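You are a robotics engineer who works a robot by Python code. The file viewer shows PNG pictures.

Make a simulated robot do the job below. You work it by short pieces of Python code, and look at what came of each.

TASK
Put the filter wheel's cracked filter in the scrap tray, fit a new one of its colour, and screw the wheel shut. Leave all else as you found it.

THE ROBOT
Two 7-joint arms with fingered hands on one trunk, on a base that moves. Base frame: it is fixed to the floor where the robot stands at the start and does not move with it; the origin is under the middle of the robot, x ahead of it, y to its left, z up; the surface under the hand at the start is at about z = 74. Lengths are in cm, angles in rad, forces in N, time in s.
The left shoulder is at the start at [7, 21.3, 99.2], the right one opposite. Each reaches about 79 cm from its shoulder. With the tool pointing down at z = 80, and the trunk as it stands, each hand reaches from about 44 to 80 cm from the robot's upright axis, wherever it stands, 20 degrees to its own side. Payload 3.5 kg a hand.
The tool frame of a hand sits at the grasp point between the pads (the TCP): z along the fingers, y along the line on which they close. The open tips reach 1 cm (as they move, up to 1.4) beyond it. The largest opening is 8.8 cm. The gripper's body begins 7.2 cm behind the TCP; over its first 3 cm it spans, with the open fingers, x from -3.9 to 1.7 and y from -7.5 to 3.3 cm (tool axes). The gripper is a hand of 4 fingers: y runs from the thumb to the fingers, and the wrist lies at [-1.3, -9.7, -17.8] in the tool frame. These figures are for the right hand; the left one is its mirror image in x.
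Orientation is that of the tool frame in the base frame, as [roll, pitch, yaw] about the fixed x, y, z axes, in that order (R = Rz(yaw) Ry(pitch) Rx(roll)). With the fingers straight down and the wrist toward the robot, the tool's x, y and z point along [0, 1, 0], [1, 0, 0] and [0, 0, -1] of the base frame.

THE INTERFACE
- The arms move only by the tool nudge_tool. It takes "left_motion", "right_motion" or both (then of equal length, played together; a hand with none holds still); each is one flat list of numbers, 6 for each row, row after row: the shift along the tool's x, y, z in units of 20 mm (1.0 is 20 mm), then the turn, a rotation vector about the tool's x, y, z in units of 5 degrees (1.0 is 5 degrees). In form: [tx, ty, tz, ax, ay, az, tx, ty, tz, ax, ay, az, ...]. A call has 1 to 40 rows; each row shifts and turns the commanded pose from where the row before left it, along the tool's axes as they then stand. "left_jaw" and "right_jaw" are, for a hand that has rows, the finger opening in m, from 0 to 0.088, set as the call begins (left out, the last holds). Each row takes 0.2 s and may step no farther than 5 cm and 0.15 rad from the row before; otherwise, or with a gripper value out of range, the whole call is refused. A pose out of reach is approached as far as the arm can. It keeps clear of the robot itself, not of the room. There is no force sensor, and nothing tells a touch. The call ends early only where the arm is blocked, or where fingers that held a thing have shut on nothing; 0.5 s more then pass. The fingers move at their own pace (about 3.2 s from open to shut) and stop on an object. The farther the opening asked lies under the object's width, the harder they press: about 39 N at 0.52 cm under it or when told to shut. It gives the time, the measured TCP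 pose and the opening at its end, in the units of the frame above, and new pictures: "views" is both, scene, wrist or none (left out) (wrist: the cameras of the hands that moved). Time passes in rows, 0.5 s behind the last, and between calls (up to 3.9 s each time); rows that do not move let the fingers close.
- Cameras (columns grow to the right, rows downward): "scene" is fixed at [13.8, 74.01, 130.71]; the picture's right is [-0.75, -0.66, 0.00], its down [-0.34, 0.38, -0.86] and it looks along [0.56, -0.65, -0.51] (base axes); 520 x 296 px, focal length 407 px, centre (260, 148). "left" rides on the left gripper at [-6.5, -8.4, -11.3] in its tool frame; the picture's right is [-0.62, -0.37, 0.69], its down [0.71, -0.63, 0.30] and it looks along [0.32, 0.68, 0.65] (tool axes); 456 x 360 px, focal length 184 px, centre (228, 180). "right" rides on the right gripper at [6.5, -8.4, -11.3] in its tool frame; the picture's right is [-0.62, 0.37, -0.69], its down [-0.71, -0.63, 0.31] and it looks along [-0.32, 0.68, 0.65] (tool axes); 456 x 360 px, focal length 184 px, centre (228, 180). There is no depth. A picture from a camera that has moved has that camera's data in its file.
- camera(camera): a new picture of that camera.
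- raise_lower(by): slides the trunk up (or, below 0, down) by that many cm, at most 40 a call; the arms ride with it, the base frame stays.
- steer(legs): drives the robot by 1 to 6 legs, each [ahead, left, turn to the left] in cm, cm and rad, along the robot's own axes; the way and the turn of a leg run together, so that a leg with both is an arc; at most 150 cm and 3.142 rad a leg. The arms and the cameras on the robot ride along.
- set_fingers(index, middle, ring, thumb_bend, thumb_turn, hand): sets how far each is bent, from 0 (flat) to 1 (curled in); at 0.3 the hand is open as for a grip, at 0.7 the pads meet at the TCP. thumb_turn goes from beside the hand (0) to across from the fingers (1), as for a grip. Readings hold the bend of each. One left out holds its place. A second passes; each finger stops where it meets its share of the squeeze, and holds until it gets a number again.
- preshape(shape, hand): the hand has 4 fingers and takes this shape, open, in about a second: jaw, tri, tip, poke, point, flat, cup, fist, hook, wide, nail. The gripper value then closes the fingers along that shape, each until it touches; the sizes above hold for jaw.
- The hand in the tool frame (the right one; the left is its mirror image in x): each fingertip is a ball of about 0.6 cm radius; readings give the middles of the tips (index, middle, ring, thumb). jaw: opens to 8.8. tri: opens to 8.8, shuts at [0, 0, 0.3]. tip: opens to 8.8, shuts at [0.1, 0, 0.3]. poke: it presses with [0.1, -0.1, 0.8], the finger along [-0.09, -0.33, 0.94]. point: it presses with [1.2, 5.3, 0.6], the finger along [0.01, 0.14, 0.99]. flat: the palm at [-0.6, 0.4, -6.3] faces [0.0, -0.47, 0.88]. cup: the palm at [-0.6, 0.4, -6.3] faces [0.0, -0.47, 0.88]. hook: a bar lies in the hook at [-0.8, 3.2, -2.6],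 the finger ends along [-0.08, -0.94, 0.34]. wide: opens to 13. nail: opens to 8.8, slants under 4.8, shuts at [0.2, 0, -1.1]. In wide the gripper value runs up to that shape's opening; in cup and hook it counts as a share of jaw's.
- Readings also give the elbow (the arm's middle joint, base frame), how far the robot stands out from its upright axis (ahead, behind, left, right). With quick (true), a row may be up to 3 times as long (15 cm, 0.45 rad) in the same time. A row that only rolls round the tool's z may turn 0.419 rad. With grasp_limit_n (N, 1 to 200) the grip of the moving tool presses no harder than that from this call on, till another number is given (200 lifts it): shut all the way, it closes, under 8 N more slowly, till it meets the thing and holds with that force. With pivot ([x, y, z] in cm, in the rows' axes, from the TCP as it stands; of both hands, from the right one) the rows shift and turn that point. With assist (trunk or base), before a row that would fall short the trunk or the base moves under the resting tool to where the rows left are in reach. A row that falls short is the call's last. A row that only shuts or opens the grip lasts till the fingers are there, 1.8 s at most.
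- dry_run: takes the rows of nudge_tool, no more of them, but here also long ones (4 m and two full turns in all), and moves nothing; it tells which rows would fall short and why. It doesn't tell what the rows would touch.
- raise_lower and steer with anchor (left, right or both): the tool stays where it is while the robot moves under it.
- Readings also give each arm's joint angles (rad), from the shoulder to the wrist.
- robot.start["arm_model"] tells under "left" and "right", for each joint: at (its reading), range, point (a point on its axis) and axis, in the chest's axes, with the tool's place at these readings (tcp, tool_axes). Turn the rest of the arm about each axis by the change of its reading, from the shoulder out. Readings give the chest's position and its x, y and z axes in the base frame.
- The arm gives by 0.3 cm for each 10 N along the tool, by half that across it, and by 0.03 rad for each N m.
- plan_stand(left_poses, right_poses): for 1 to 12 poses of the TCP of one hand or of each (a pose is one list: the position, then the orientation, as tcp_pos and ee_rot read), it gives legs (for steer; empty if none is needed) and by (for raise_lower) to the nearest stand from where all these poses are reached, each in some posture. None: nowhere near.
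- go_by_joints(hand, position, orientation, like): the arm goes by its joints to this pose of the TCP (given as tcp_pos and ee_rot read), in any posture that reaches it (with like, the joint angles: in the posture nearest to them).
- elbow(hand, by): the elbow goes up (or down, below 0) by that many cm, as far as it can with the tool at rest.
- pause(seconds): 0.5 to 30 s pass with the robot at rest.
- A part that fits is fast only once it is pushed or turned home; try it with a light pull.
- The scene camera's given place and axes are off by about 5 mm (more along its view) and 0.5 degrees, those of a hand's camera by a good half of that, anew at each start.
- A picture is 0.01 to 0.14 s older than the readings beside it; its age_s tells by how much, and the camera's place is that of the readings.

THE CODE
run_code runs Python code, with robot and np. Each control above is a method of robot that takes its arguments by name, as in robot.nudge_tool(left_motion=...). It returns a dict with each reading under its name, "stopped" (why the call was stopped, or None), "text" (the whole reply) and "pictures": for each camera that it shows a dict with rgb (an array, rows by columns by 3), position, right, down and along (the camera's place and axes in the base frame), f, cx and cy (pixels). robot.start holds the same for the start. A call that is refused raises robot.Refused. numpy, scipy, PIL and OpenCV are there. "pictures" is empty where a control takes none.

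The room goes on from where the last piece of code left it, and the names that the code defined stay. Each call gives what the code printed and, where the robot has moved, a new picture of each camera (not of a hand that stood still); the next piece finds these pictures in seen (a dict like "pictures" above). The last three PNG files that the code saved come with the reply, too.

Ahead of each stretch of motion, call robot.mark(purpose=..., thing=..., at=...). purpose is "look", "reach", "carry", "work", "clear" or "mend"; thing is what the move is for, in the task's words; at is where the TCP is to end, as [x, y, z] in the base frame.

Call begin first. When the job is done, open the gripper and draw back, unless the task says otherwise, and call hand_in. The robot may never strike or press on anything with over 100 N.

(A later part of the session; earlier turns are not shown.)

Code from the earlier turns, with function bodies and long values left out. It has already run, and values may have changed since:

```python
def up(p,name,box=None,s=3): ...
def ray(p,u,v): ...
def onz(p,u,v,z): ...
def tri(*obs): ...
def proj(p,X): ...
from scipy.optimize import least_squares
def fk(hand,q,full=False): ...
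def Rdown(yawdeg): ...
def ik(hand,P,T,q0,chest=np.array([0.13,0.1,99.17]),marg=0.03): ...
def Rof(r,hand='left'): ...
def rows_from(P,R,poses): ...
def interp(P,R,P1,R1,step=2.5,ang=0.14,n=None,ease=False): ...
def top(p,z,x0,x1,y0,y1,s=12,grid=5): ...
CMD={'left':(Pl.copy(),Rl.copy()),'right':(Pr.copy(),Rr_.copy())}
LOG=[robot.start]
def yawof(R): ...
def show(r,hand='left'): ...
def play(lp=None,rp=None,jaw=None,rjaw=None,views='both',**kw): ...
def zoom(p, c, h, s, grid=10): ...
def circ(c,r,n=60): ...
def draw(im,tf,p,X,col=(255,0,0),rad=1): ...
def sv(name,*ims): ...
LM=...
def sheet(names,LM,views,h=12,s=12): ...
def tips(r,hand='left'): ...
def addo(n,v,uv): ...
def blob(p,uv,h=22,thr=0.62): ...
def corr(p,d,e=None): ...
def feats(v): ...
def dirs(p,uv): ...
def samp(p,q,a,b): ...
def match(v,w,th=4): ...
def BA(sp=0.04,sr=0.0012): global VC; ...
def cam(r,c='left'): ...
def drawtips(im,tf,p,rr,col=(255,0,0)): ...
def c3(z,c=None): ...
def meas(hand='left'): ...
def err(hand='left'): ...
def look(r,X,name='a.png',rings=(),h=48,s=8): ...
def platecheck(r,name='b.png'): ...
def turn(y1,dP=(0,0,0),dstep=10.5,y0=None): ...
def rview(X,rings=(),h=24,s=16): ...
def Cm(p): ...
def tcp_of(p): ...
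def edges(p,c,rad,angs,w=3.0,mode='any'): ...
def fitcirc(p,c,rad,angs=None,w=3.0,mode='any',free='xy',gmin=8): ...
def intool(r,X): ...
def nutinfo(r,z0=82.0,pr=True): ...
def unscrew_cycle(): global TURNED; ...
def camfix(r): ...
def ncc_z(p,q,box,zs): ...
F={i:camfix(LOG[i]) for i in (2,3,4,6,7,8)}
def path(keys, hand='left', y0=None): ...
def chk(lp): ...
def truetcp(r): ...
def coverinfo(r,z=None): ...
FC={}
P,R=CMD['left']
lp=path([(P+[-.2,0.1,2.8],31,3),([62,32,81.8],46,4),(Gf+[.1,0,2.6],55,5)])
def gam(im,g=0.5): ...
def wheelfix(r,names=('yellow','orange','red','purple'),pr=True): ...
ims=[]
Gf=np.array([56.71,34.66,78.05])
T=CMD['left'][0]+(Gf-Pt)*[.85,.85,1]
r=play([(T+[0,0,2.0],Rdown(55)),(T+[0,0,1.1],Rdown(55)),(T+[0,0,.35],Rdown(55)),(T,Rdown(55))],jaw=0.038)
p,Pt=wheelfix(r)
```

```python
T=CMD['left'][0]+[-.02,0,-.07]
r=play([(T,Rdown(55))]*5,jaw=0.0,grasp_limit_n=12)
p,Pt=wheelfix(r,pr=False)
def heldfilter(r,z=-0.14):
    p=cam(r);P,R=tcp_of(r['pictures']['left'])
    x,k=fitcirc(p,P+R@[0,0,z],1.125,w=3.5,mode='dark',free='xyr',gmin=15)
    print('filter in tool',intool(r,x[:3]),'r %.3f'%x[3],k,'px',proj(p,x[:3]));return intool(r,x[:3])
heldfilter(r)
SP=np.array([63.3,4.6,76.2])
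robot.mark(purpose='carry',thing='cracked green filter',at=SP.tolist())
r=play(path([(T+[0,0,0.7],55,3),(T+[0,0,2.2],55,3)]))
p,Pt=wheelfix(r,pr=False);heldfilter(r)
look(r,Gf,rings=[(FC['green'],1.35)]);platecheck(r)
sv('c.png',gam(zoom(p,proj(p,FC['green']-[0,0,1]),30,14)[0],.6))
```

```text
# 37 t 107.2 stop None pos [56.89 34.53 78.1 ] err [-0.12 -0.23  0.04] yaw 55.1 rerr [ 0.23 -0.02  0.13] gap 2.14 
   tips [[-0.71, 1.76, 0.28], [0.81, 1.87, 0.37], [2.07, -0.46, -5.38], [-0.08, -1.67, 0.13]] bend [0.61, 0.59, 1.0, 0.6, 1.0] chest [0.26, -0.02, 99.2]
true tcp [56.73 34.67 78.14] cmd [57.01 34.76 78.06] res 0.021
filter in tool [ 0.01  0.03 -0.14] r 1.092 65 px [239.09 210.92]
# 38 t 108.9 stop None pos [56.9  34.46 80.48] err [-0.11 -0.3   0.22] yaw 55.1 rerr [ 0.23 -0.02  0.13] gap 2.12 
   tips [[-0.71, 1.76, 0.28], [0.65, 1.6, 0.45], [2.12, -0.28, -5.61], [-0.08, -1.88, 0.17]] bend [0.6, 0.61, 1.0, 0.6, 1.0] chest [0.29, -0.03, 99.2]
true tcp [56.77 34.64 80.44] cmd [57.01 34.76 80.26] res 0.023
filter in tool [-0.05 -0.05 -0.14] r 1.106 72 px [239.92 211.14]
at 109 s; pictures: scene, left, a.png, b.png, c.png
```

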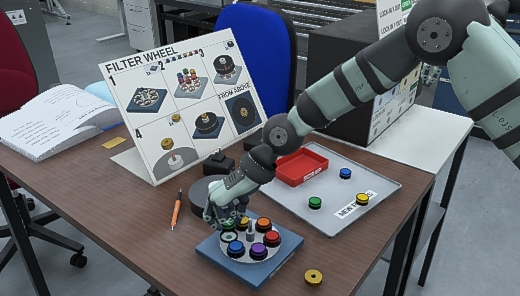

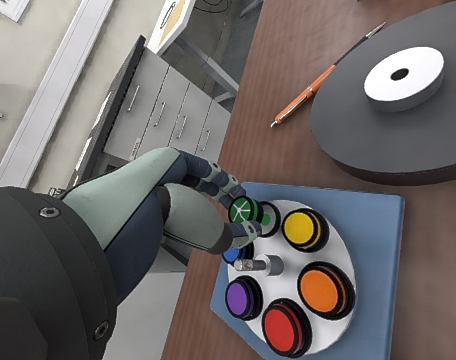

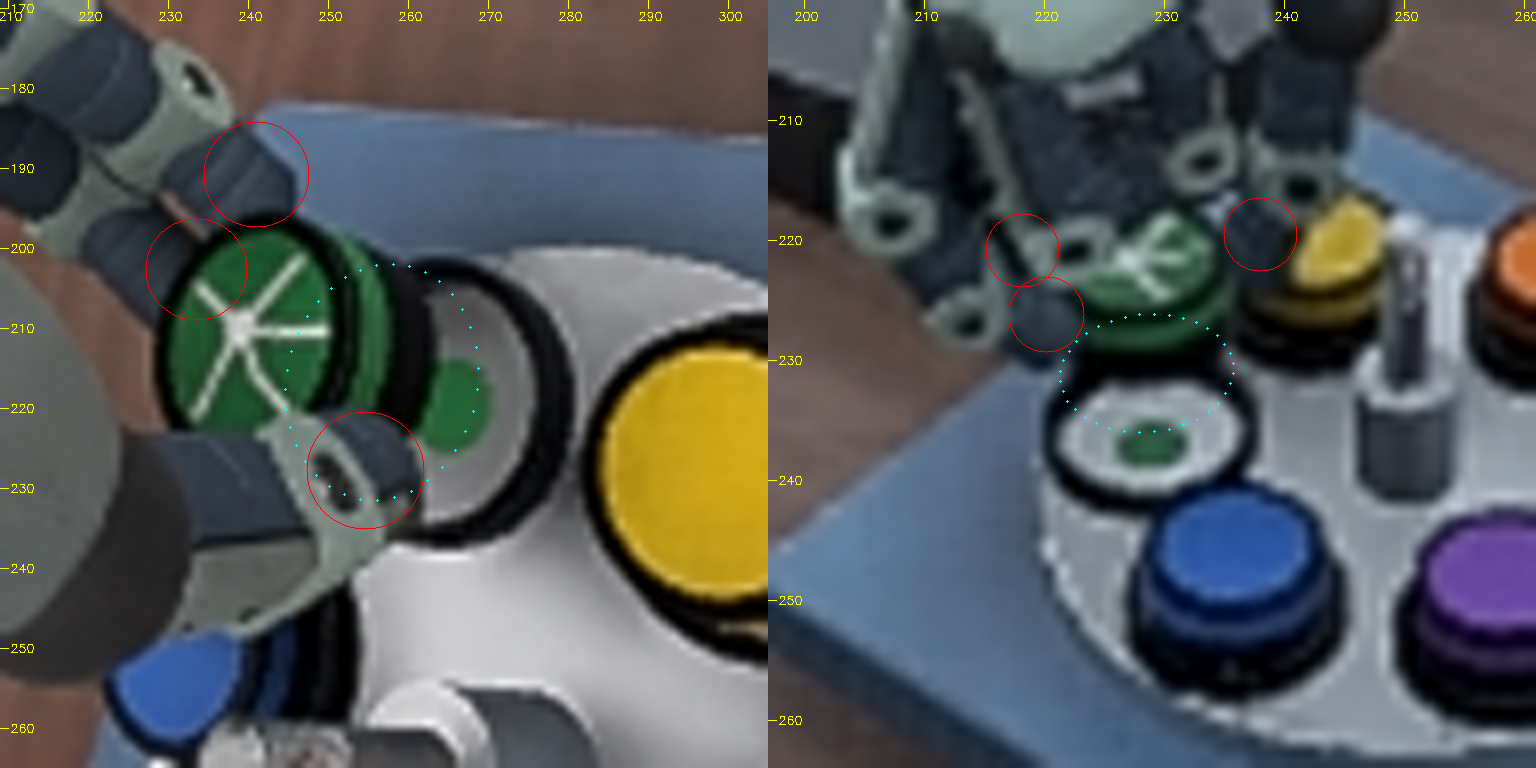

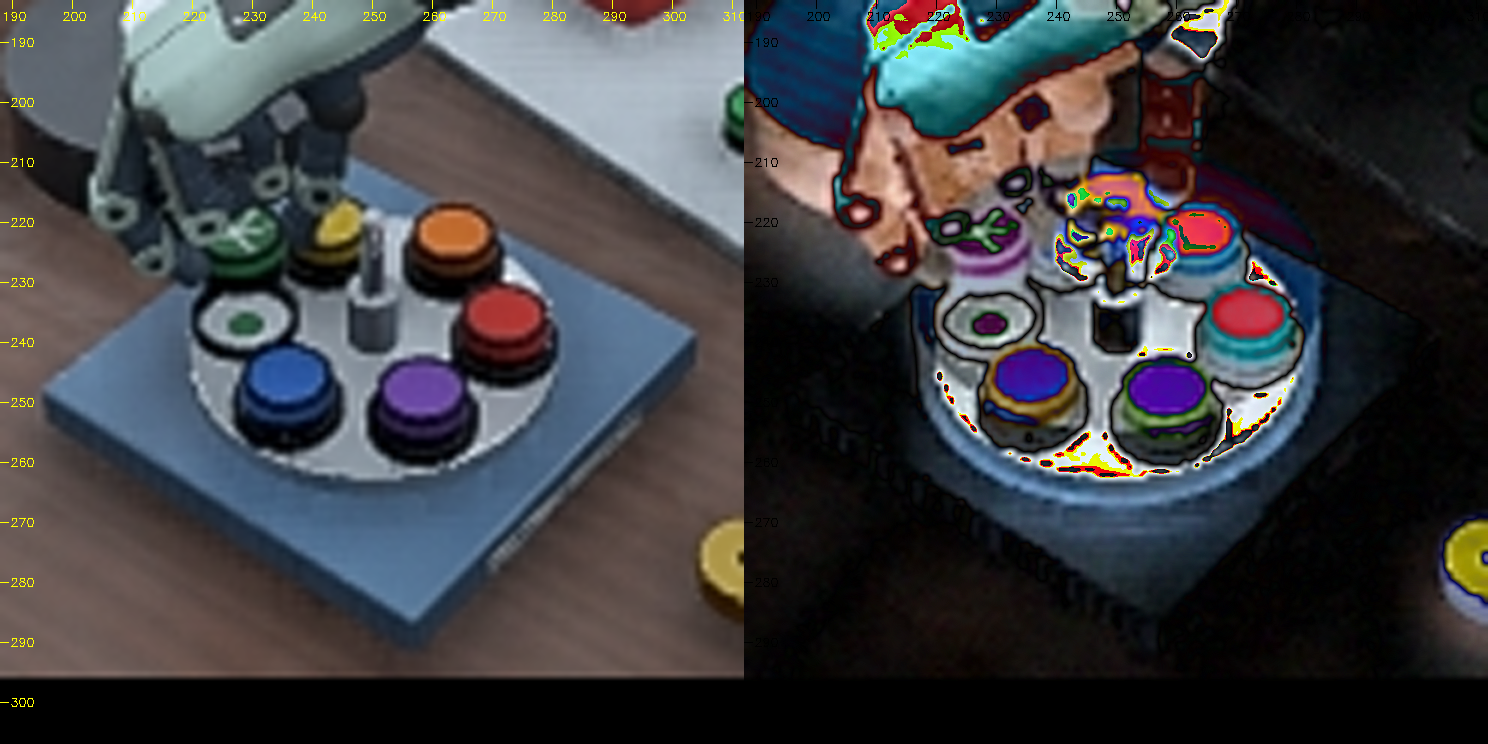

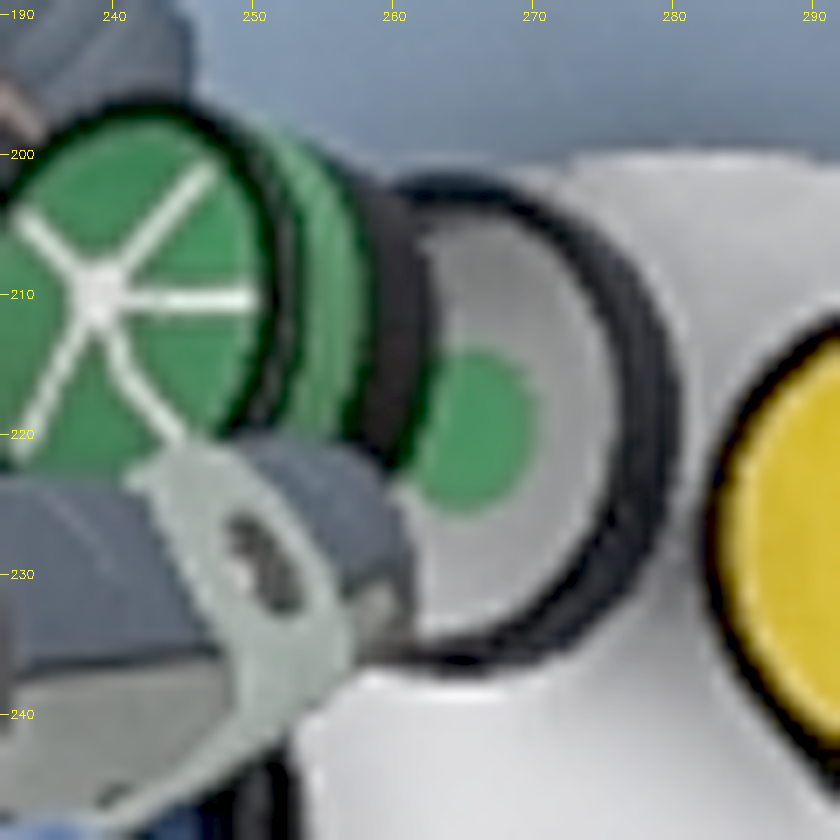

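```python
sv('a.png',*[top(q,76.9,54,72,-6,14,s=26,grid=2) for q in (VC['R0'],F[2],cam(LOG[27],'scene'))])
sv('b.png',*[top(q,74.65,54,72,-6,14,s=26,grid=2) for q in (VC['R0'],F[2],cam(LOG[27],'scene'))])
P,R=CMD['left']
for yw in (55,40,20,0,-50):
    lp=path([(P+[0.3,0,3.3],55,3),([59.5,20,84],(55+yw)/2,8),([62.3,5.5,80.5],yw,8),([62.3,5.3,76.1],yw,4)])
    print(yw);chk(lp)
```

```text
55
rows 23 max step 2.47 cm max turn 0.000
left hand would fall short: row 17, 18, 19 (row 17: joint 2 at its end (1 is at the shoulder); short by 0.9 cm and 0.0 rad; another posture of the arm reaches the last pose; with assist the robot looks for a place from which the rows are in reach)

40
rows 23 max step 2.47 cm max turn 0.022
every row is in reach

20
rows 23 max step 2.47 cm max turn 0.051
every row is in reach

0
rows 23 max step 2.47 cm max turn 0.080
every row is in reach

-50
rows 23 max step 2.47 cm max turn 0.152
every row is in reach
at 109 s; pictures: scene, a.png, b.png
```

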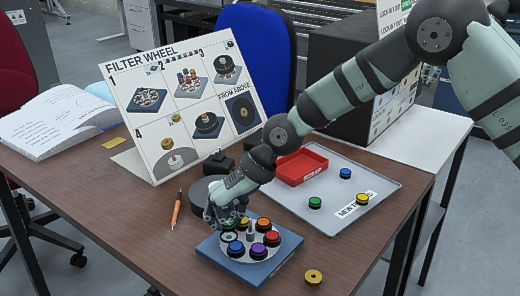

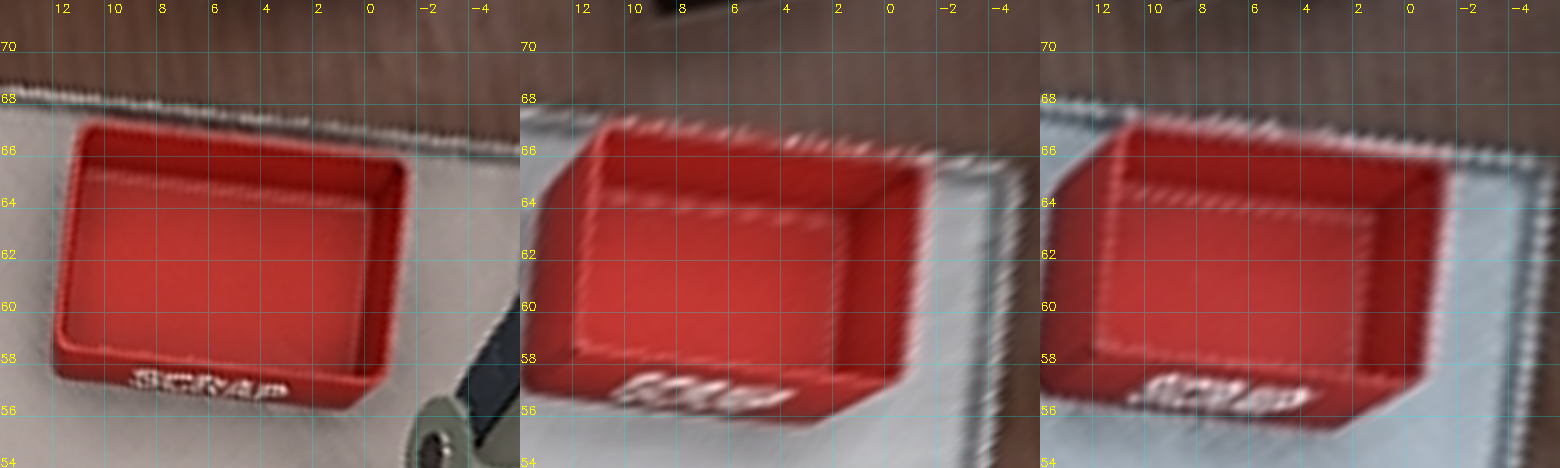

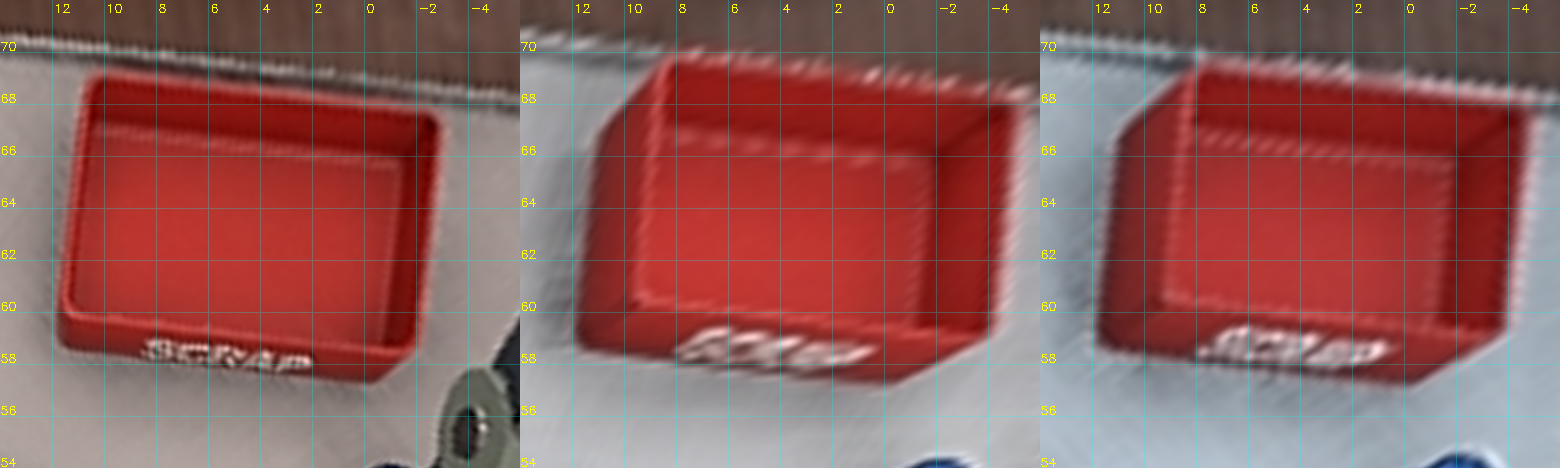

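```python
P,R=CMD['left']
SP=np.array([62.1,5.3,76.1])
robot.mark(purpose='carry',thing='cracked green filter',at=SP.tolist())
lp=path([(P+[0.6,-.4,2.2],55,2),([60.3,20,83.2],45,7),([62.1,5.7,79.6],35,7),(SP+[0,0,.5],35,3),(SP,35,2)])
chk(lp)
r=play(lp);heldfilter(r)
look(r,SP);sv('b.png',rview(SP,h=36,s=12))
```

```text
rows 21 max step 2.70 cm max turn 0.033
every row is in reach

# 39 t 113.6 stop None pos [61.94  5.06 76.17] err [-0.16 -0.24  0.07] yaw 35.1 rerr [ 0.13 -0.09  0.08] gap 2.12 
   tips [[-0.78, 1.6, 0.29], [0.72, 1.61, 0.3], [2.12, -0.28, -5.61], [-0.16, -1.75, 0.32]] bend [0.61, 0.61, 1.0, 0.6, 1.0] chest [0.24, -0.17, 99.26]
filter in tool [-0.03 -0.   -0.14] r 1.120 70 px [239.58 210.88]
at 114 s; pictures: scene, left, a.png, b.png
```

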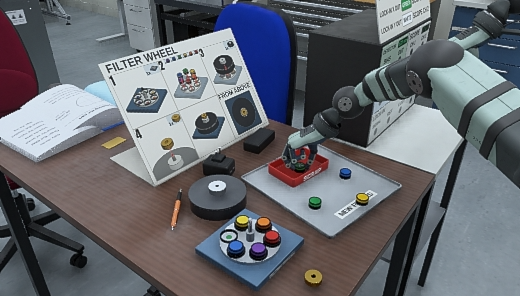

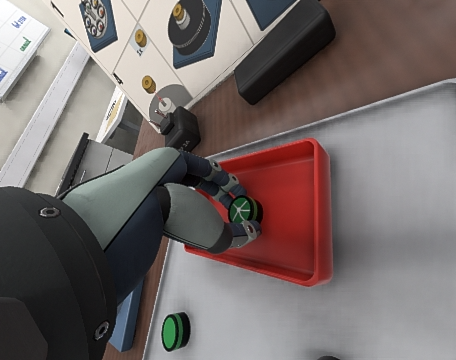

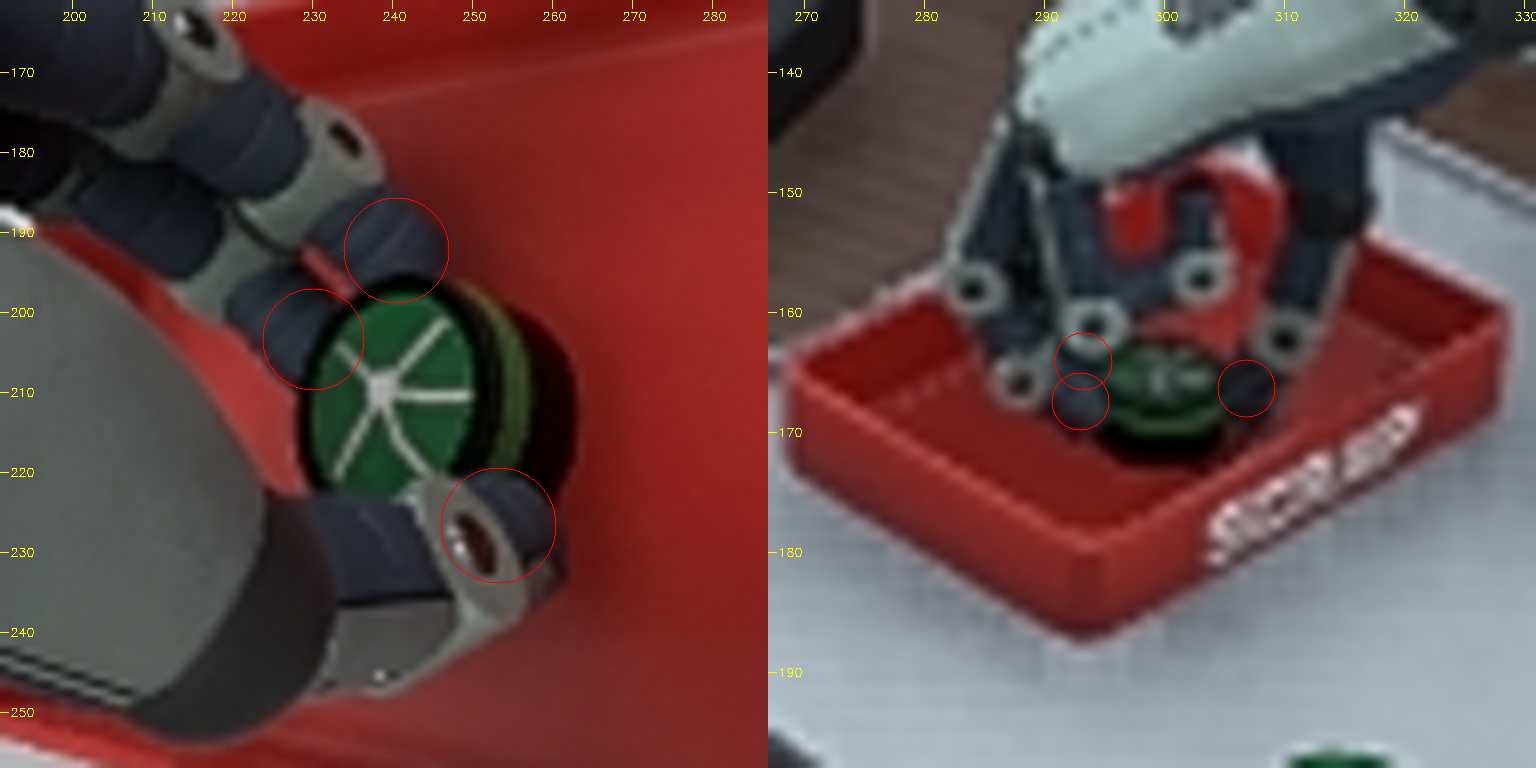

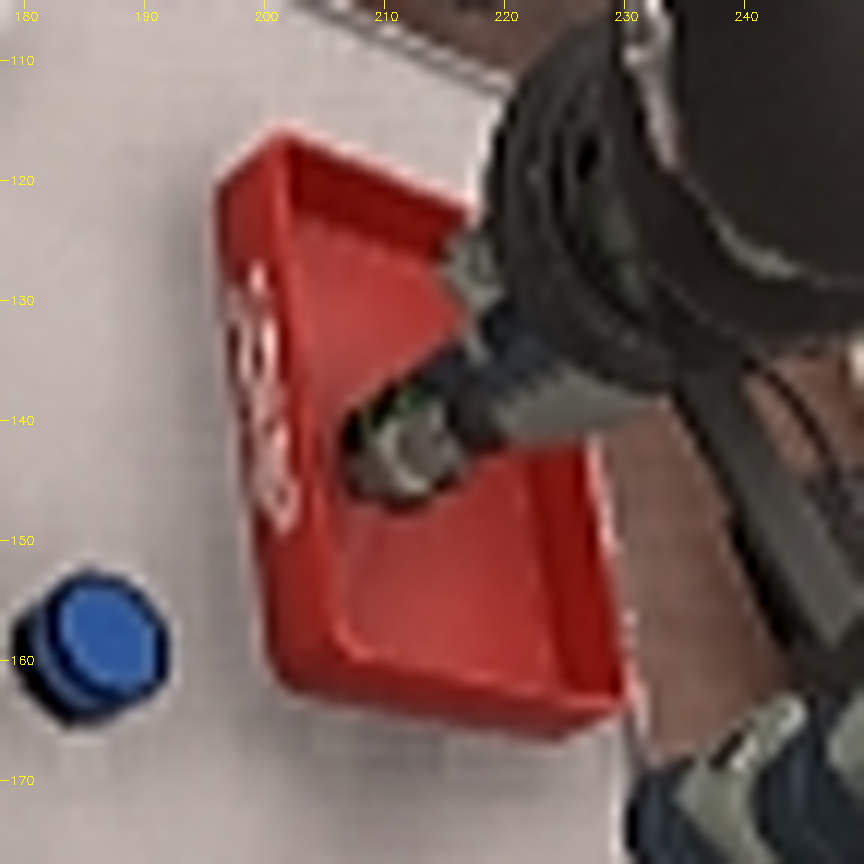

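```python
P,R=CMD['left']
robot.mark(purpose='clear',thing='cracked green filter',at=P.tolist())
r=play([(P+[0,0,-.08],R)]*4,jaw=0.039);heldfilter(r)
NG=np.array([51.29,13.86,75.8])
robot.mark(purpose='reach',thing='new green filter',at=NG.tolist())
lp=path([(P+[-.2,0.2,3.2],35,3),([56,10.3,80.2],35,4),(NG+[.2,.15,2.3],35,5)])
chk(lp)
r=play(lp)
p=cam(r);x,k=fitcirc(p,LM['green'],1.125,w=4,mode='dark',free='xyr',gmin=15);print(x,k,'in tool',intool(r,x[:3]),'tcp',tcp_of(r['pictures']['left'])[0])
look(r,NG,rings=[(x[:3],1.35)])
sv('b.png',zoom(r['pictures']['scene'],(300,165),36,10)[0],rview(SP,h=36,s=10))
```

```text
# 40 t 116.1 stop None pos [61.97  5.09 76.04] err [-0.13 -0.21  0.02] yaw 35.1 rerr [0.19 0.02 0.08] gap 3.83 
   tips [[-0.73, 2.5, 0.36], [0.62, 2.59, 0.29], [2.12, -0.59, -4.73], [-0.04, -2.72, 0.3]] bend [0.52, 0.52, 0.95, 0.53, 1.0] chest [0.28, -0.16, 99.26]
filter in tool [ 0.03  0.13 -0.14] r 1.146 78 px [238.49 210.17]
rows 12 max step 2.48 cm max turn 0.000
every row is in reach

# 41 t 118.8 stop None pos [51.25 13.86 78.14] err [-0.24 -0.15  0.04] yaw 35.1 rerr [ 0.21 -0.1   0.13] gap 3.83 
   tips [[-0.73, 2.5, 0.36], [0.62, 2.59, 0.29], [2.12, -0.59, -4.73], [-0.04, -2.72, 0.3]] bend [0.52, 0.52, 0.95, 0.53, 1.0] chest [0.18, -0.14, 99.06]
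[51.17 13.71 75.94  1.14] 90 in tool [-0.24 -0.04  2.23] tcp [51.06 13.92 78.17]
at 119 s; pictures: scene, left, a.png, b.png
```

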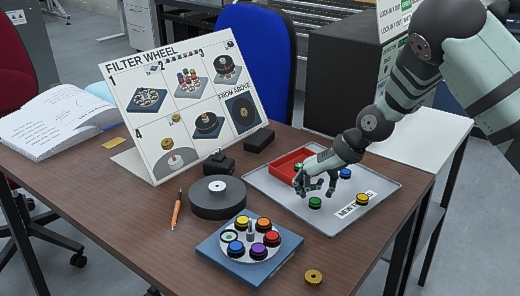

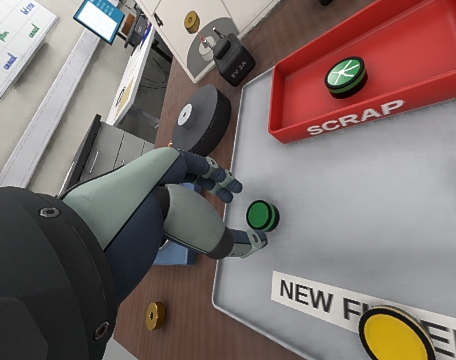

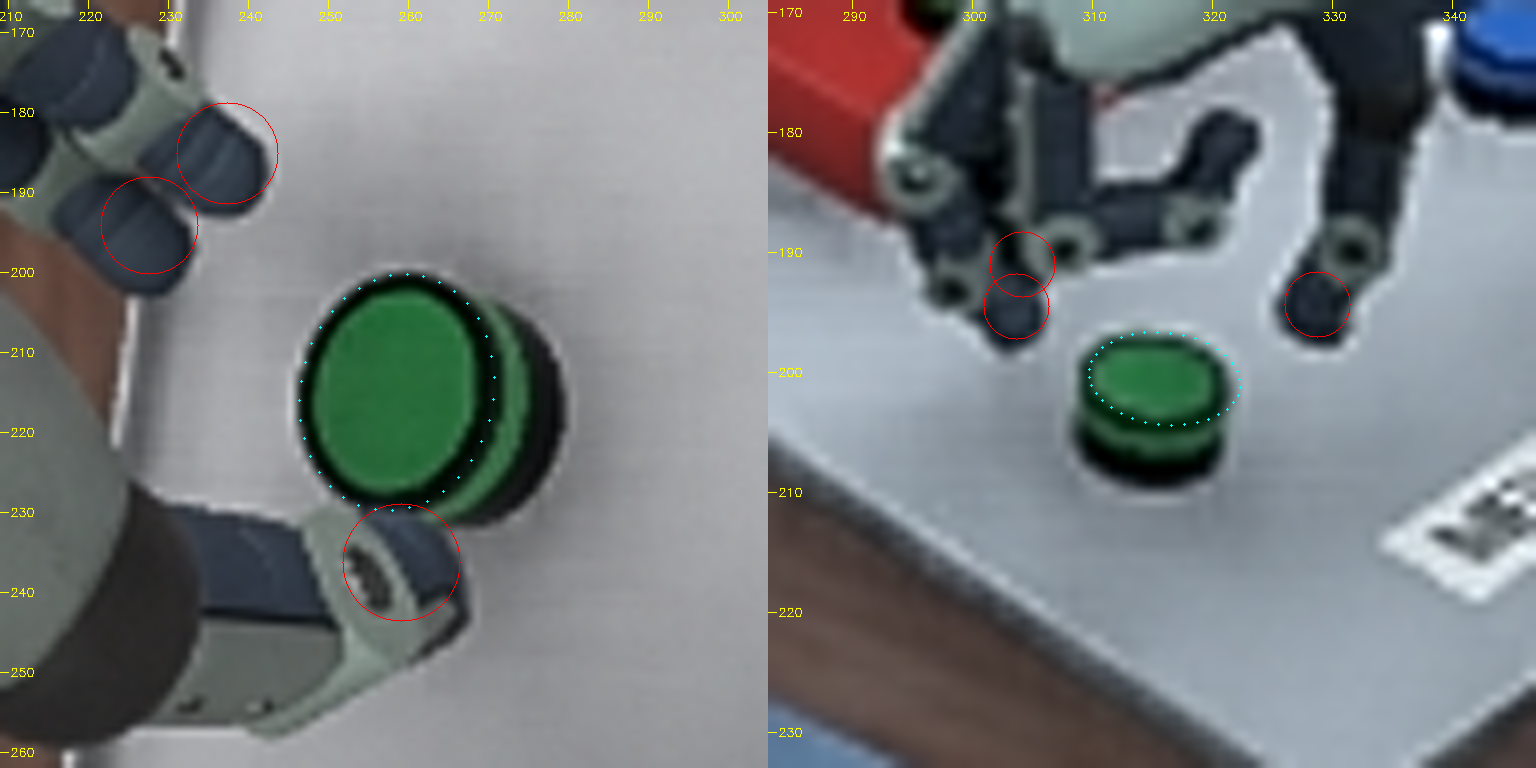

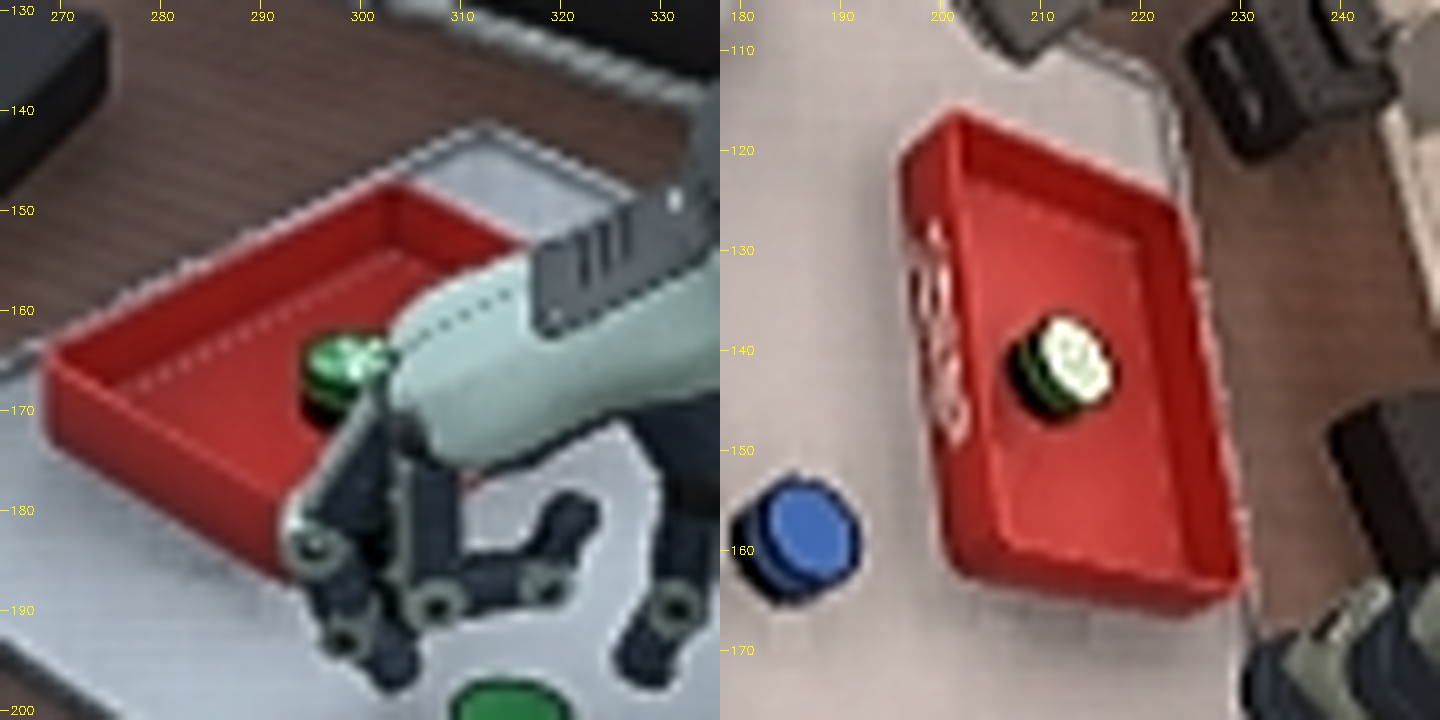

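```python
P,R=CMD['left']
T=P+R@np.array([-.24,-.05,2.31])
r=play([(T+[0,0,1.4],R),(T+[0,0,.4],R),(T,R)])
d=heldfilter(r,z=-0.1);print('tcp',tcp_of(r['pictures']['left'])[0])
assert np.linalg.norm(d[:2])<0.35
T=T+R@np.r_[0.6*d[:2],0]
r=play([(T,R)]*5,jaw=0.0);d=heldfilter(r,z=-0.1)
look(r,NG)
```

```text
# 42 t 119.7 stop None pos [51.44 13.81 75.78] err [-0.15  0.03 -0.01] yaw 35.0 rerr [0.11 0.04 0.02] gap 3.83 
   tips [[-0.73, 2.5, 0.36], [0.62, 2.59, 0.29], [2.12, -0.59, -4.73], [-0.04, -2.72, 0.3]] bend [0.52, 0.52, 0.95, 0.53, 1.0] chest [0.19, -0.14, 99.06]
filter in tool [ 0.02  0.01 -0.1 ] r 1.142 88 px [239.38 211.27]
tcp [51.26 13.77 75.71]
# 43 t 121.7 stop None pos [51.48 13.8  75.74] err [-0.11 -0.   -0.05] yaw 35.0 rerr [0.11 0.04 0.02] gap 2.02 
   tips [[-0.83, 1.54, 0.38], [0.7, 1.61, 0.31], [2.06, -0.54, -5.25], [-0.04, -1.9, 0.28]] bend [0.61, 0.61, 1.0, 0.6, 1.0] chest [0.19, -0.14, 99.06]
filter in tool [ 0.1   0.09 -0.1 ] r 1.156 71 px [238.44 211.19]
at 122 s; pictures: scene, left, a.png
```

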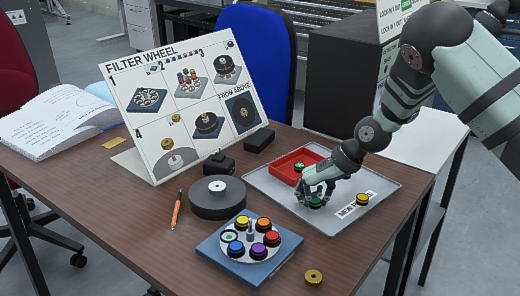

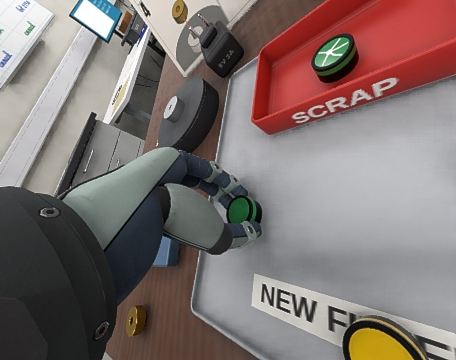

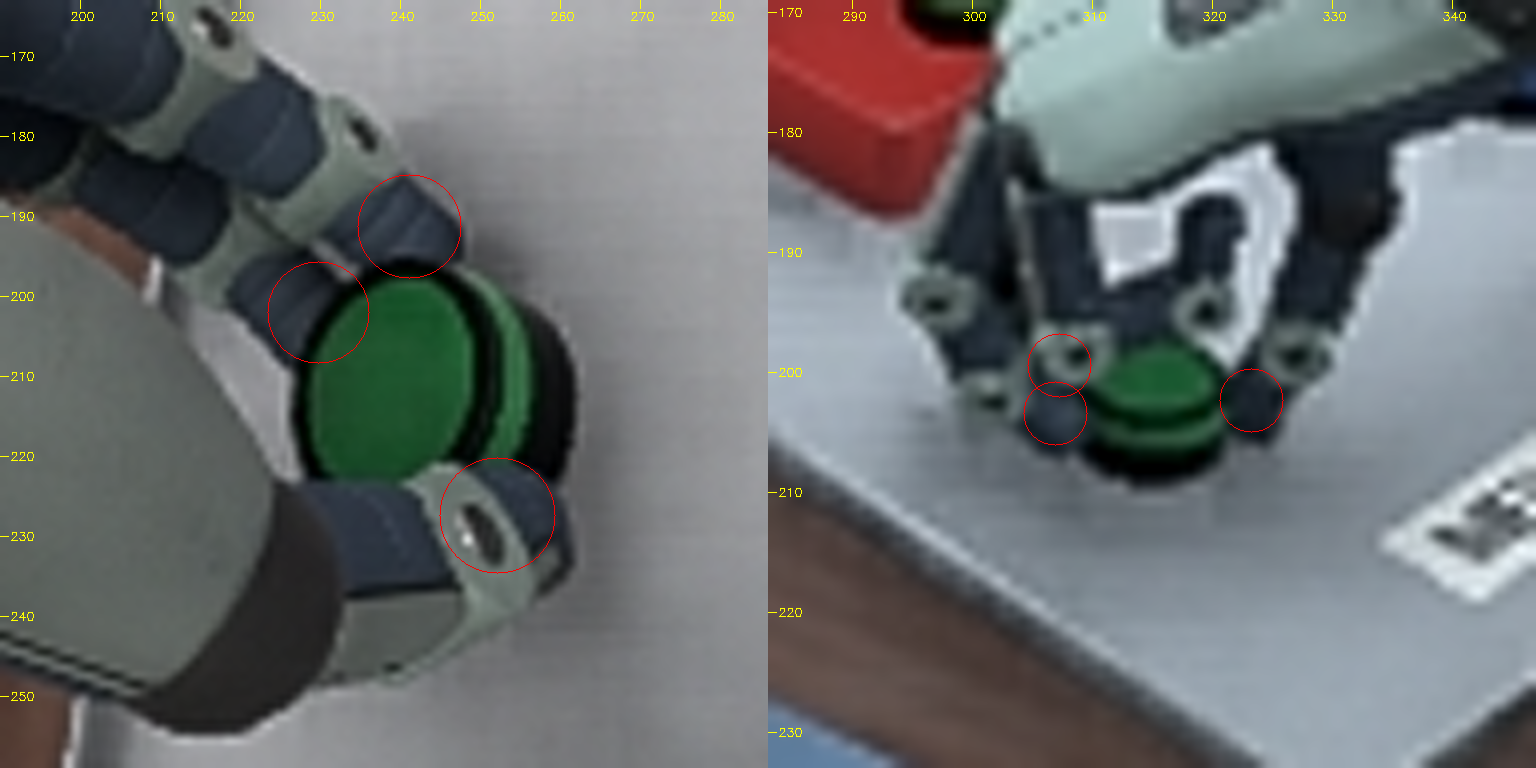

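```python
P,R=CMD['left']
robot.mark(purpose='carry',thing='new green filter',at=Gf.tolist())
H=np.array([56.97,34.76,79.0])
lp=path([(P+[0.1,.3,3.0],35,3),([56,24,82.8],46,6),(H+[0.1,-.3,2.6],55,6),(H,55,4)])
chk(lp)
r=play(lp)
p,Pt=wheelfix(r);d=heldfilter(r,z=-0.2)
print('filter top world',Pt+Rof(r)@d,'seat',FC['green'])
def cmp(i,j,c=(248,214),h=30,s=12,name='b.png',g=.6):
    sv(name,*[gam(zoom(LOG[k]['pictures']['left'],c,h,s)[0],g) for k in (i,j)])
look(r,Gf,rings=[(FC['green'],1.35)]);cmp(39,len(LOG)-1)
```

```text
rows 19 max step 2.42 cm max turn 0.042
every row is in reach

# 44 t 126.2 stop None pos [56.88 34.54 79.06] err [-0.09 -0.22  0.06] yaw 54.7 rerr [ 0.25 -0.1  -0.33] gap 1.92 
   tips [[-0.82, 1.56, 0.24], [0.7, 1.61, 0.31], [2.13, -0.41, -5.54], [-0.01, -1.75, 0.24]] bend [0.61, 0.61, 1.0, 0.6, 1.0] chest [0.32, -0.0, 99.12]
   yellow [56.77 30.53 78.19  1.14] 90
   orange [53.36 28.28 78.18  1.14] 90
   red [49.7  30.1  78.19  1.13] 90
   purple [49.45 34.18 78.19  1.12] 87
true tcp [56.73 34.63 79.08] cmd [56.97 34.76 79.  ] res 0.021
filter in tool [ 0.04  0.01 -0.2 ] r 1.137 73 px [238.49 211.19]
filter top world [56.71 34.66 79.28] seat [56.71 34.66 78.19]
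at 126 s; pictures: scene, left, a.png, b.png
```

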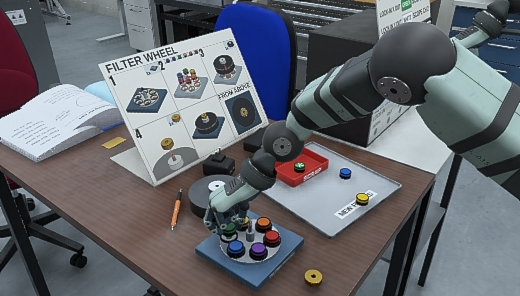

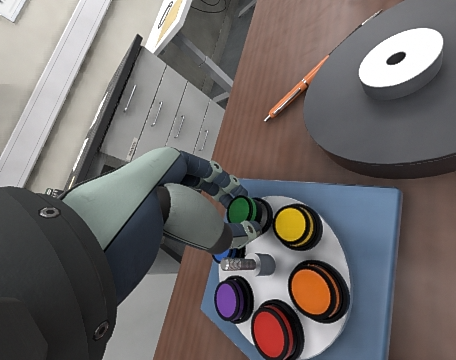

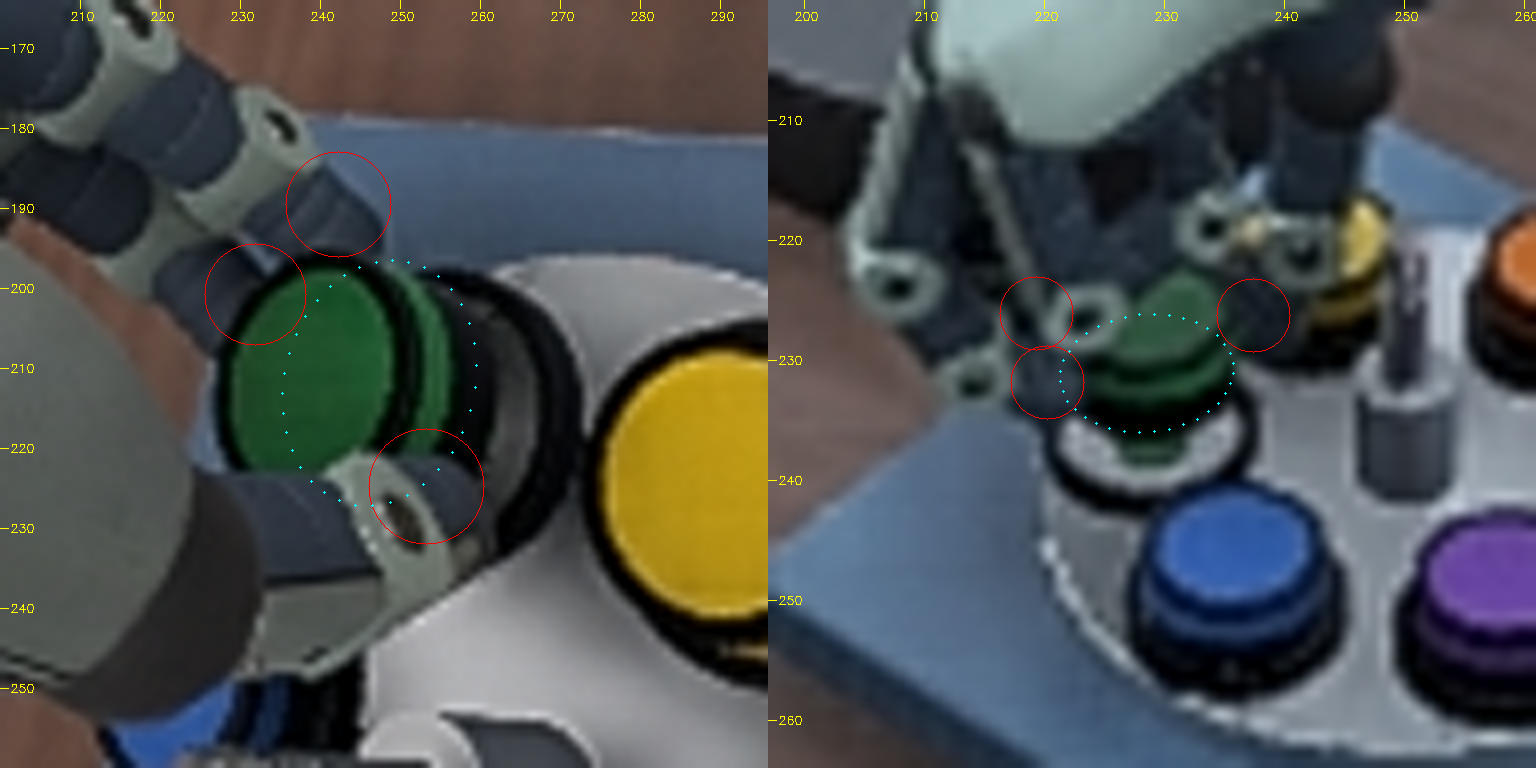

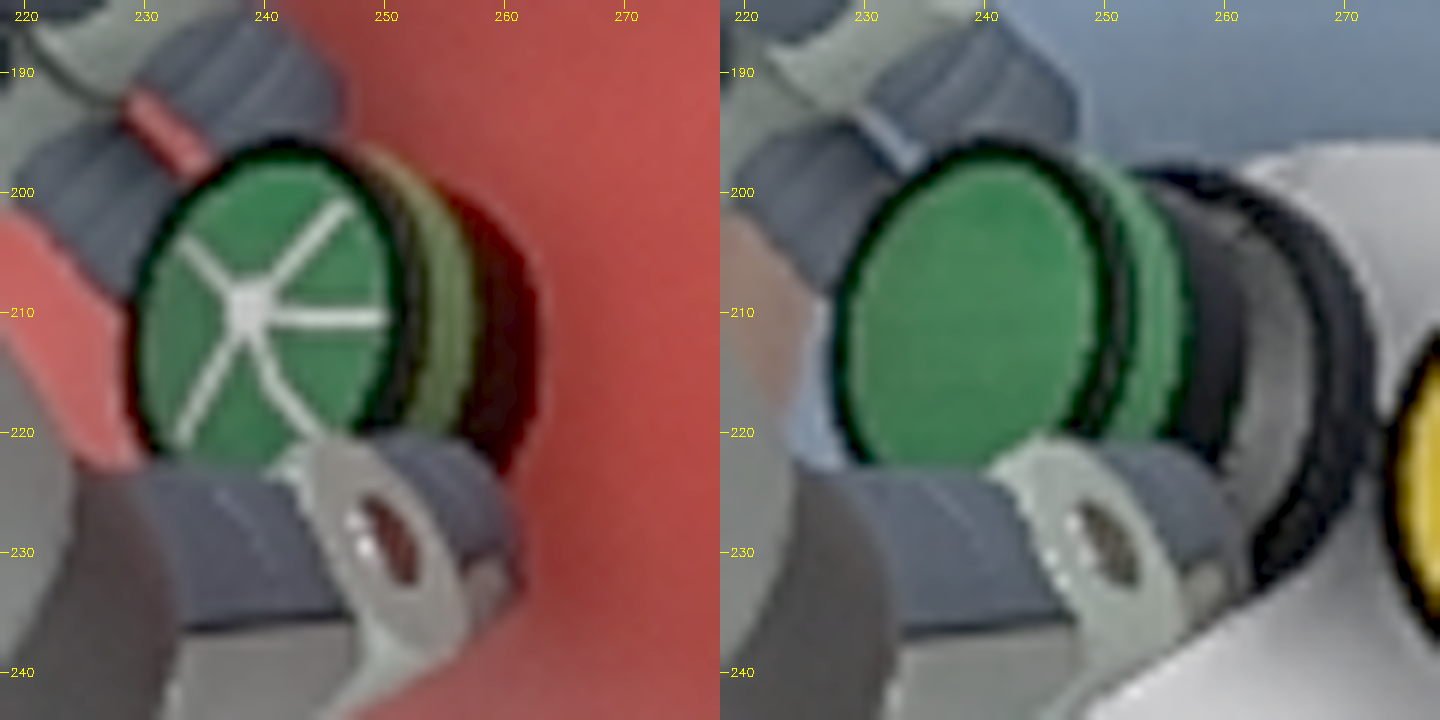

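```python
P,R=CMD['left']
robot.mark(purpose='work',thing='new green filter (seat it)',at=[56.72,34.65,77.95])
r=play([(P+[0,0,-z],R) for z in (.4,.75,1.05,1.25)])
p,Pt=wheelfix(r,pr=False);d=heldfilter(r,z=-0.2)
print('filter top world',Pt+Rof(r)@d,'seat',FC['green'],fitcirc(p,FC['green'],1.13,w=2.5,mode='dark',free='xyr',gmin=15))
look(r,Gf,rings=[(FC['green'],1.35)]);cmp(37,len(LOG)-1)
```

```text
# 45 t 127.2 stop None pos [56.77 34.71 78.12] err [-0.2  -0.05  0.37] yaw 54.8 rerr [ 0.28 -0.26 -0.16] gap 1.95 
   tips [[-0.82, 1.56, 0.24], [0.8, 1.57, 0.25], [2.13, -0.41, -5.54], [-0.06, -1.87, 0.31]] bend [0.61, 0.63, 1.0, 0.6, 1.0] chest [0.17, -0.15, 99.16]
true tcp [56.78 34.75 78.13] cmd [56.97 34.76 77.75] res 0.024
filter in tool [ 0.01 -0.03 -0.2 ] r 1.158 71 px [238.89 211.28]
filter top world [56.76 34.74 78.33] seat [56.71 34.66 78.19] (array([56.76, 34.87, 78.19,  1.17]), 73)
at 127 s; pictures: scene, left, a.png, b.png
```

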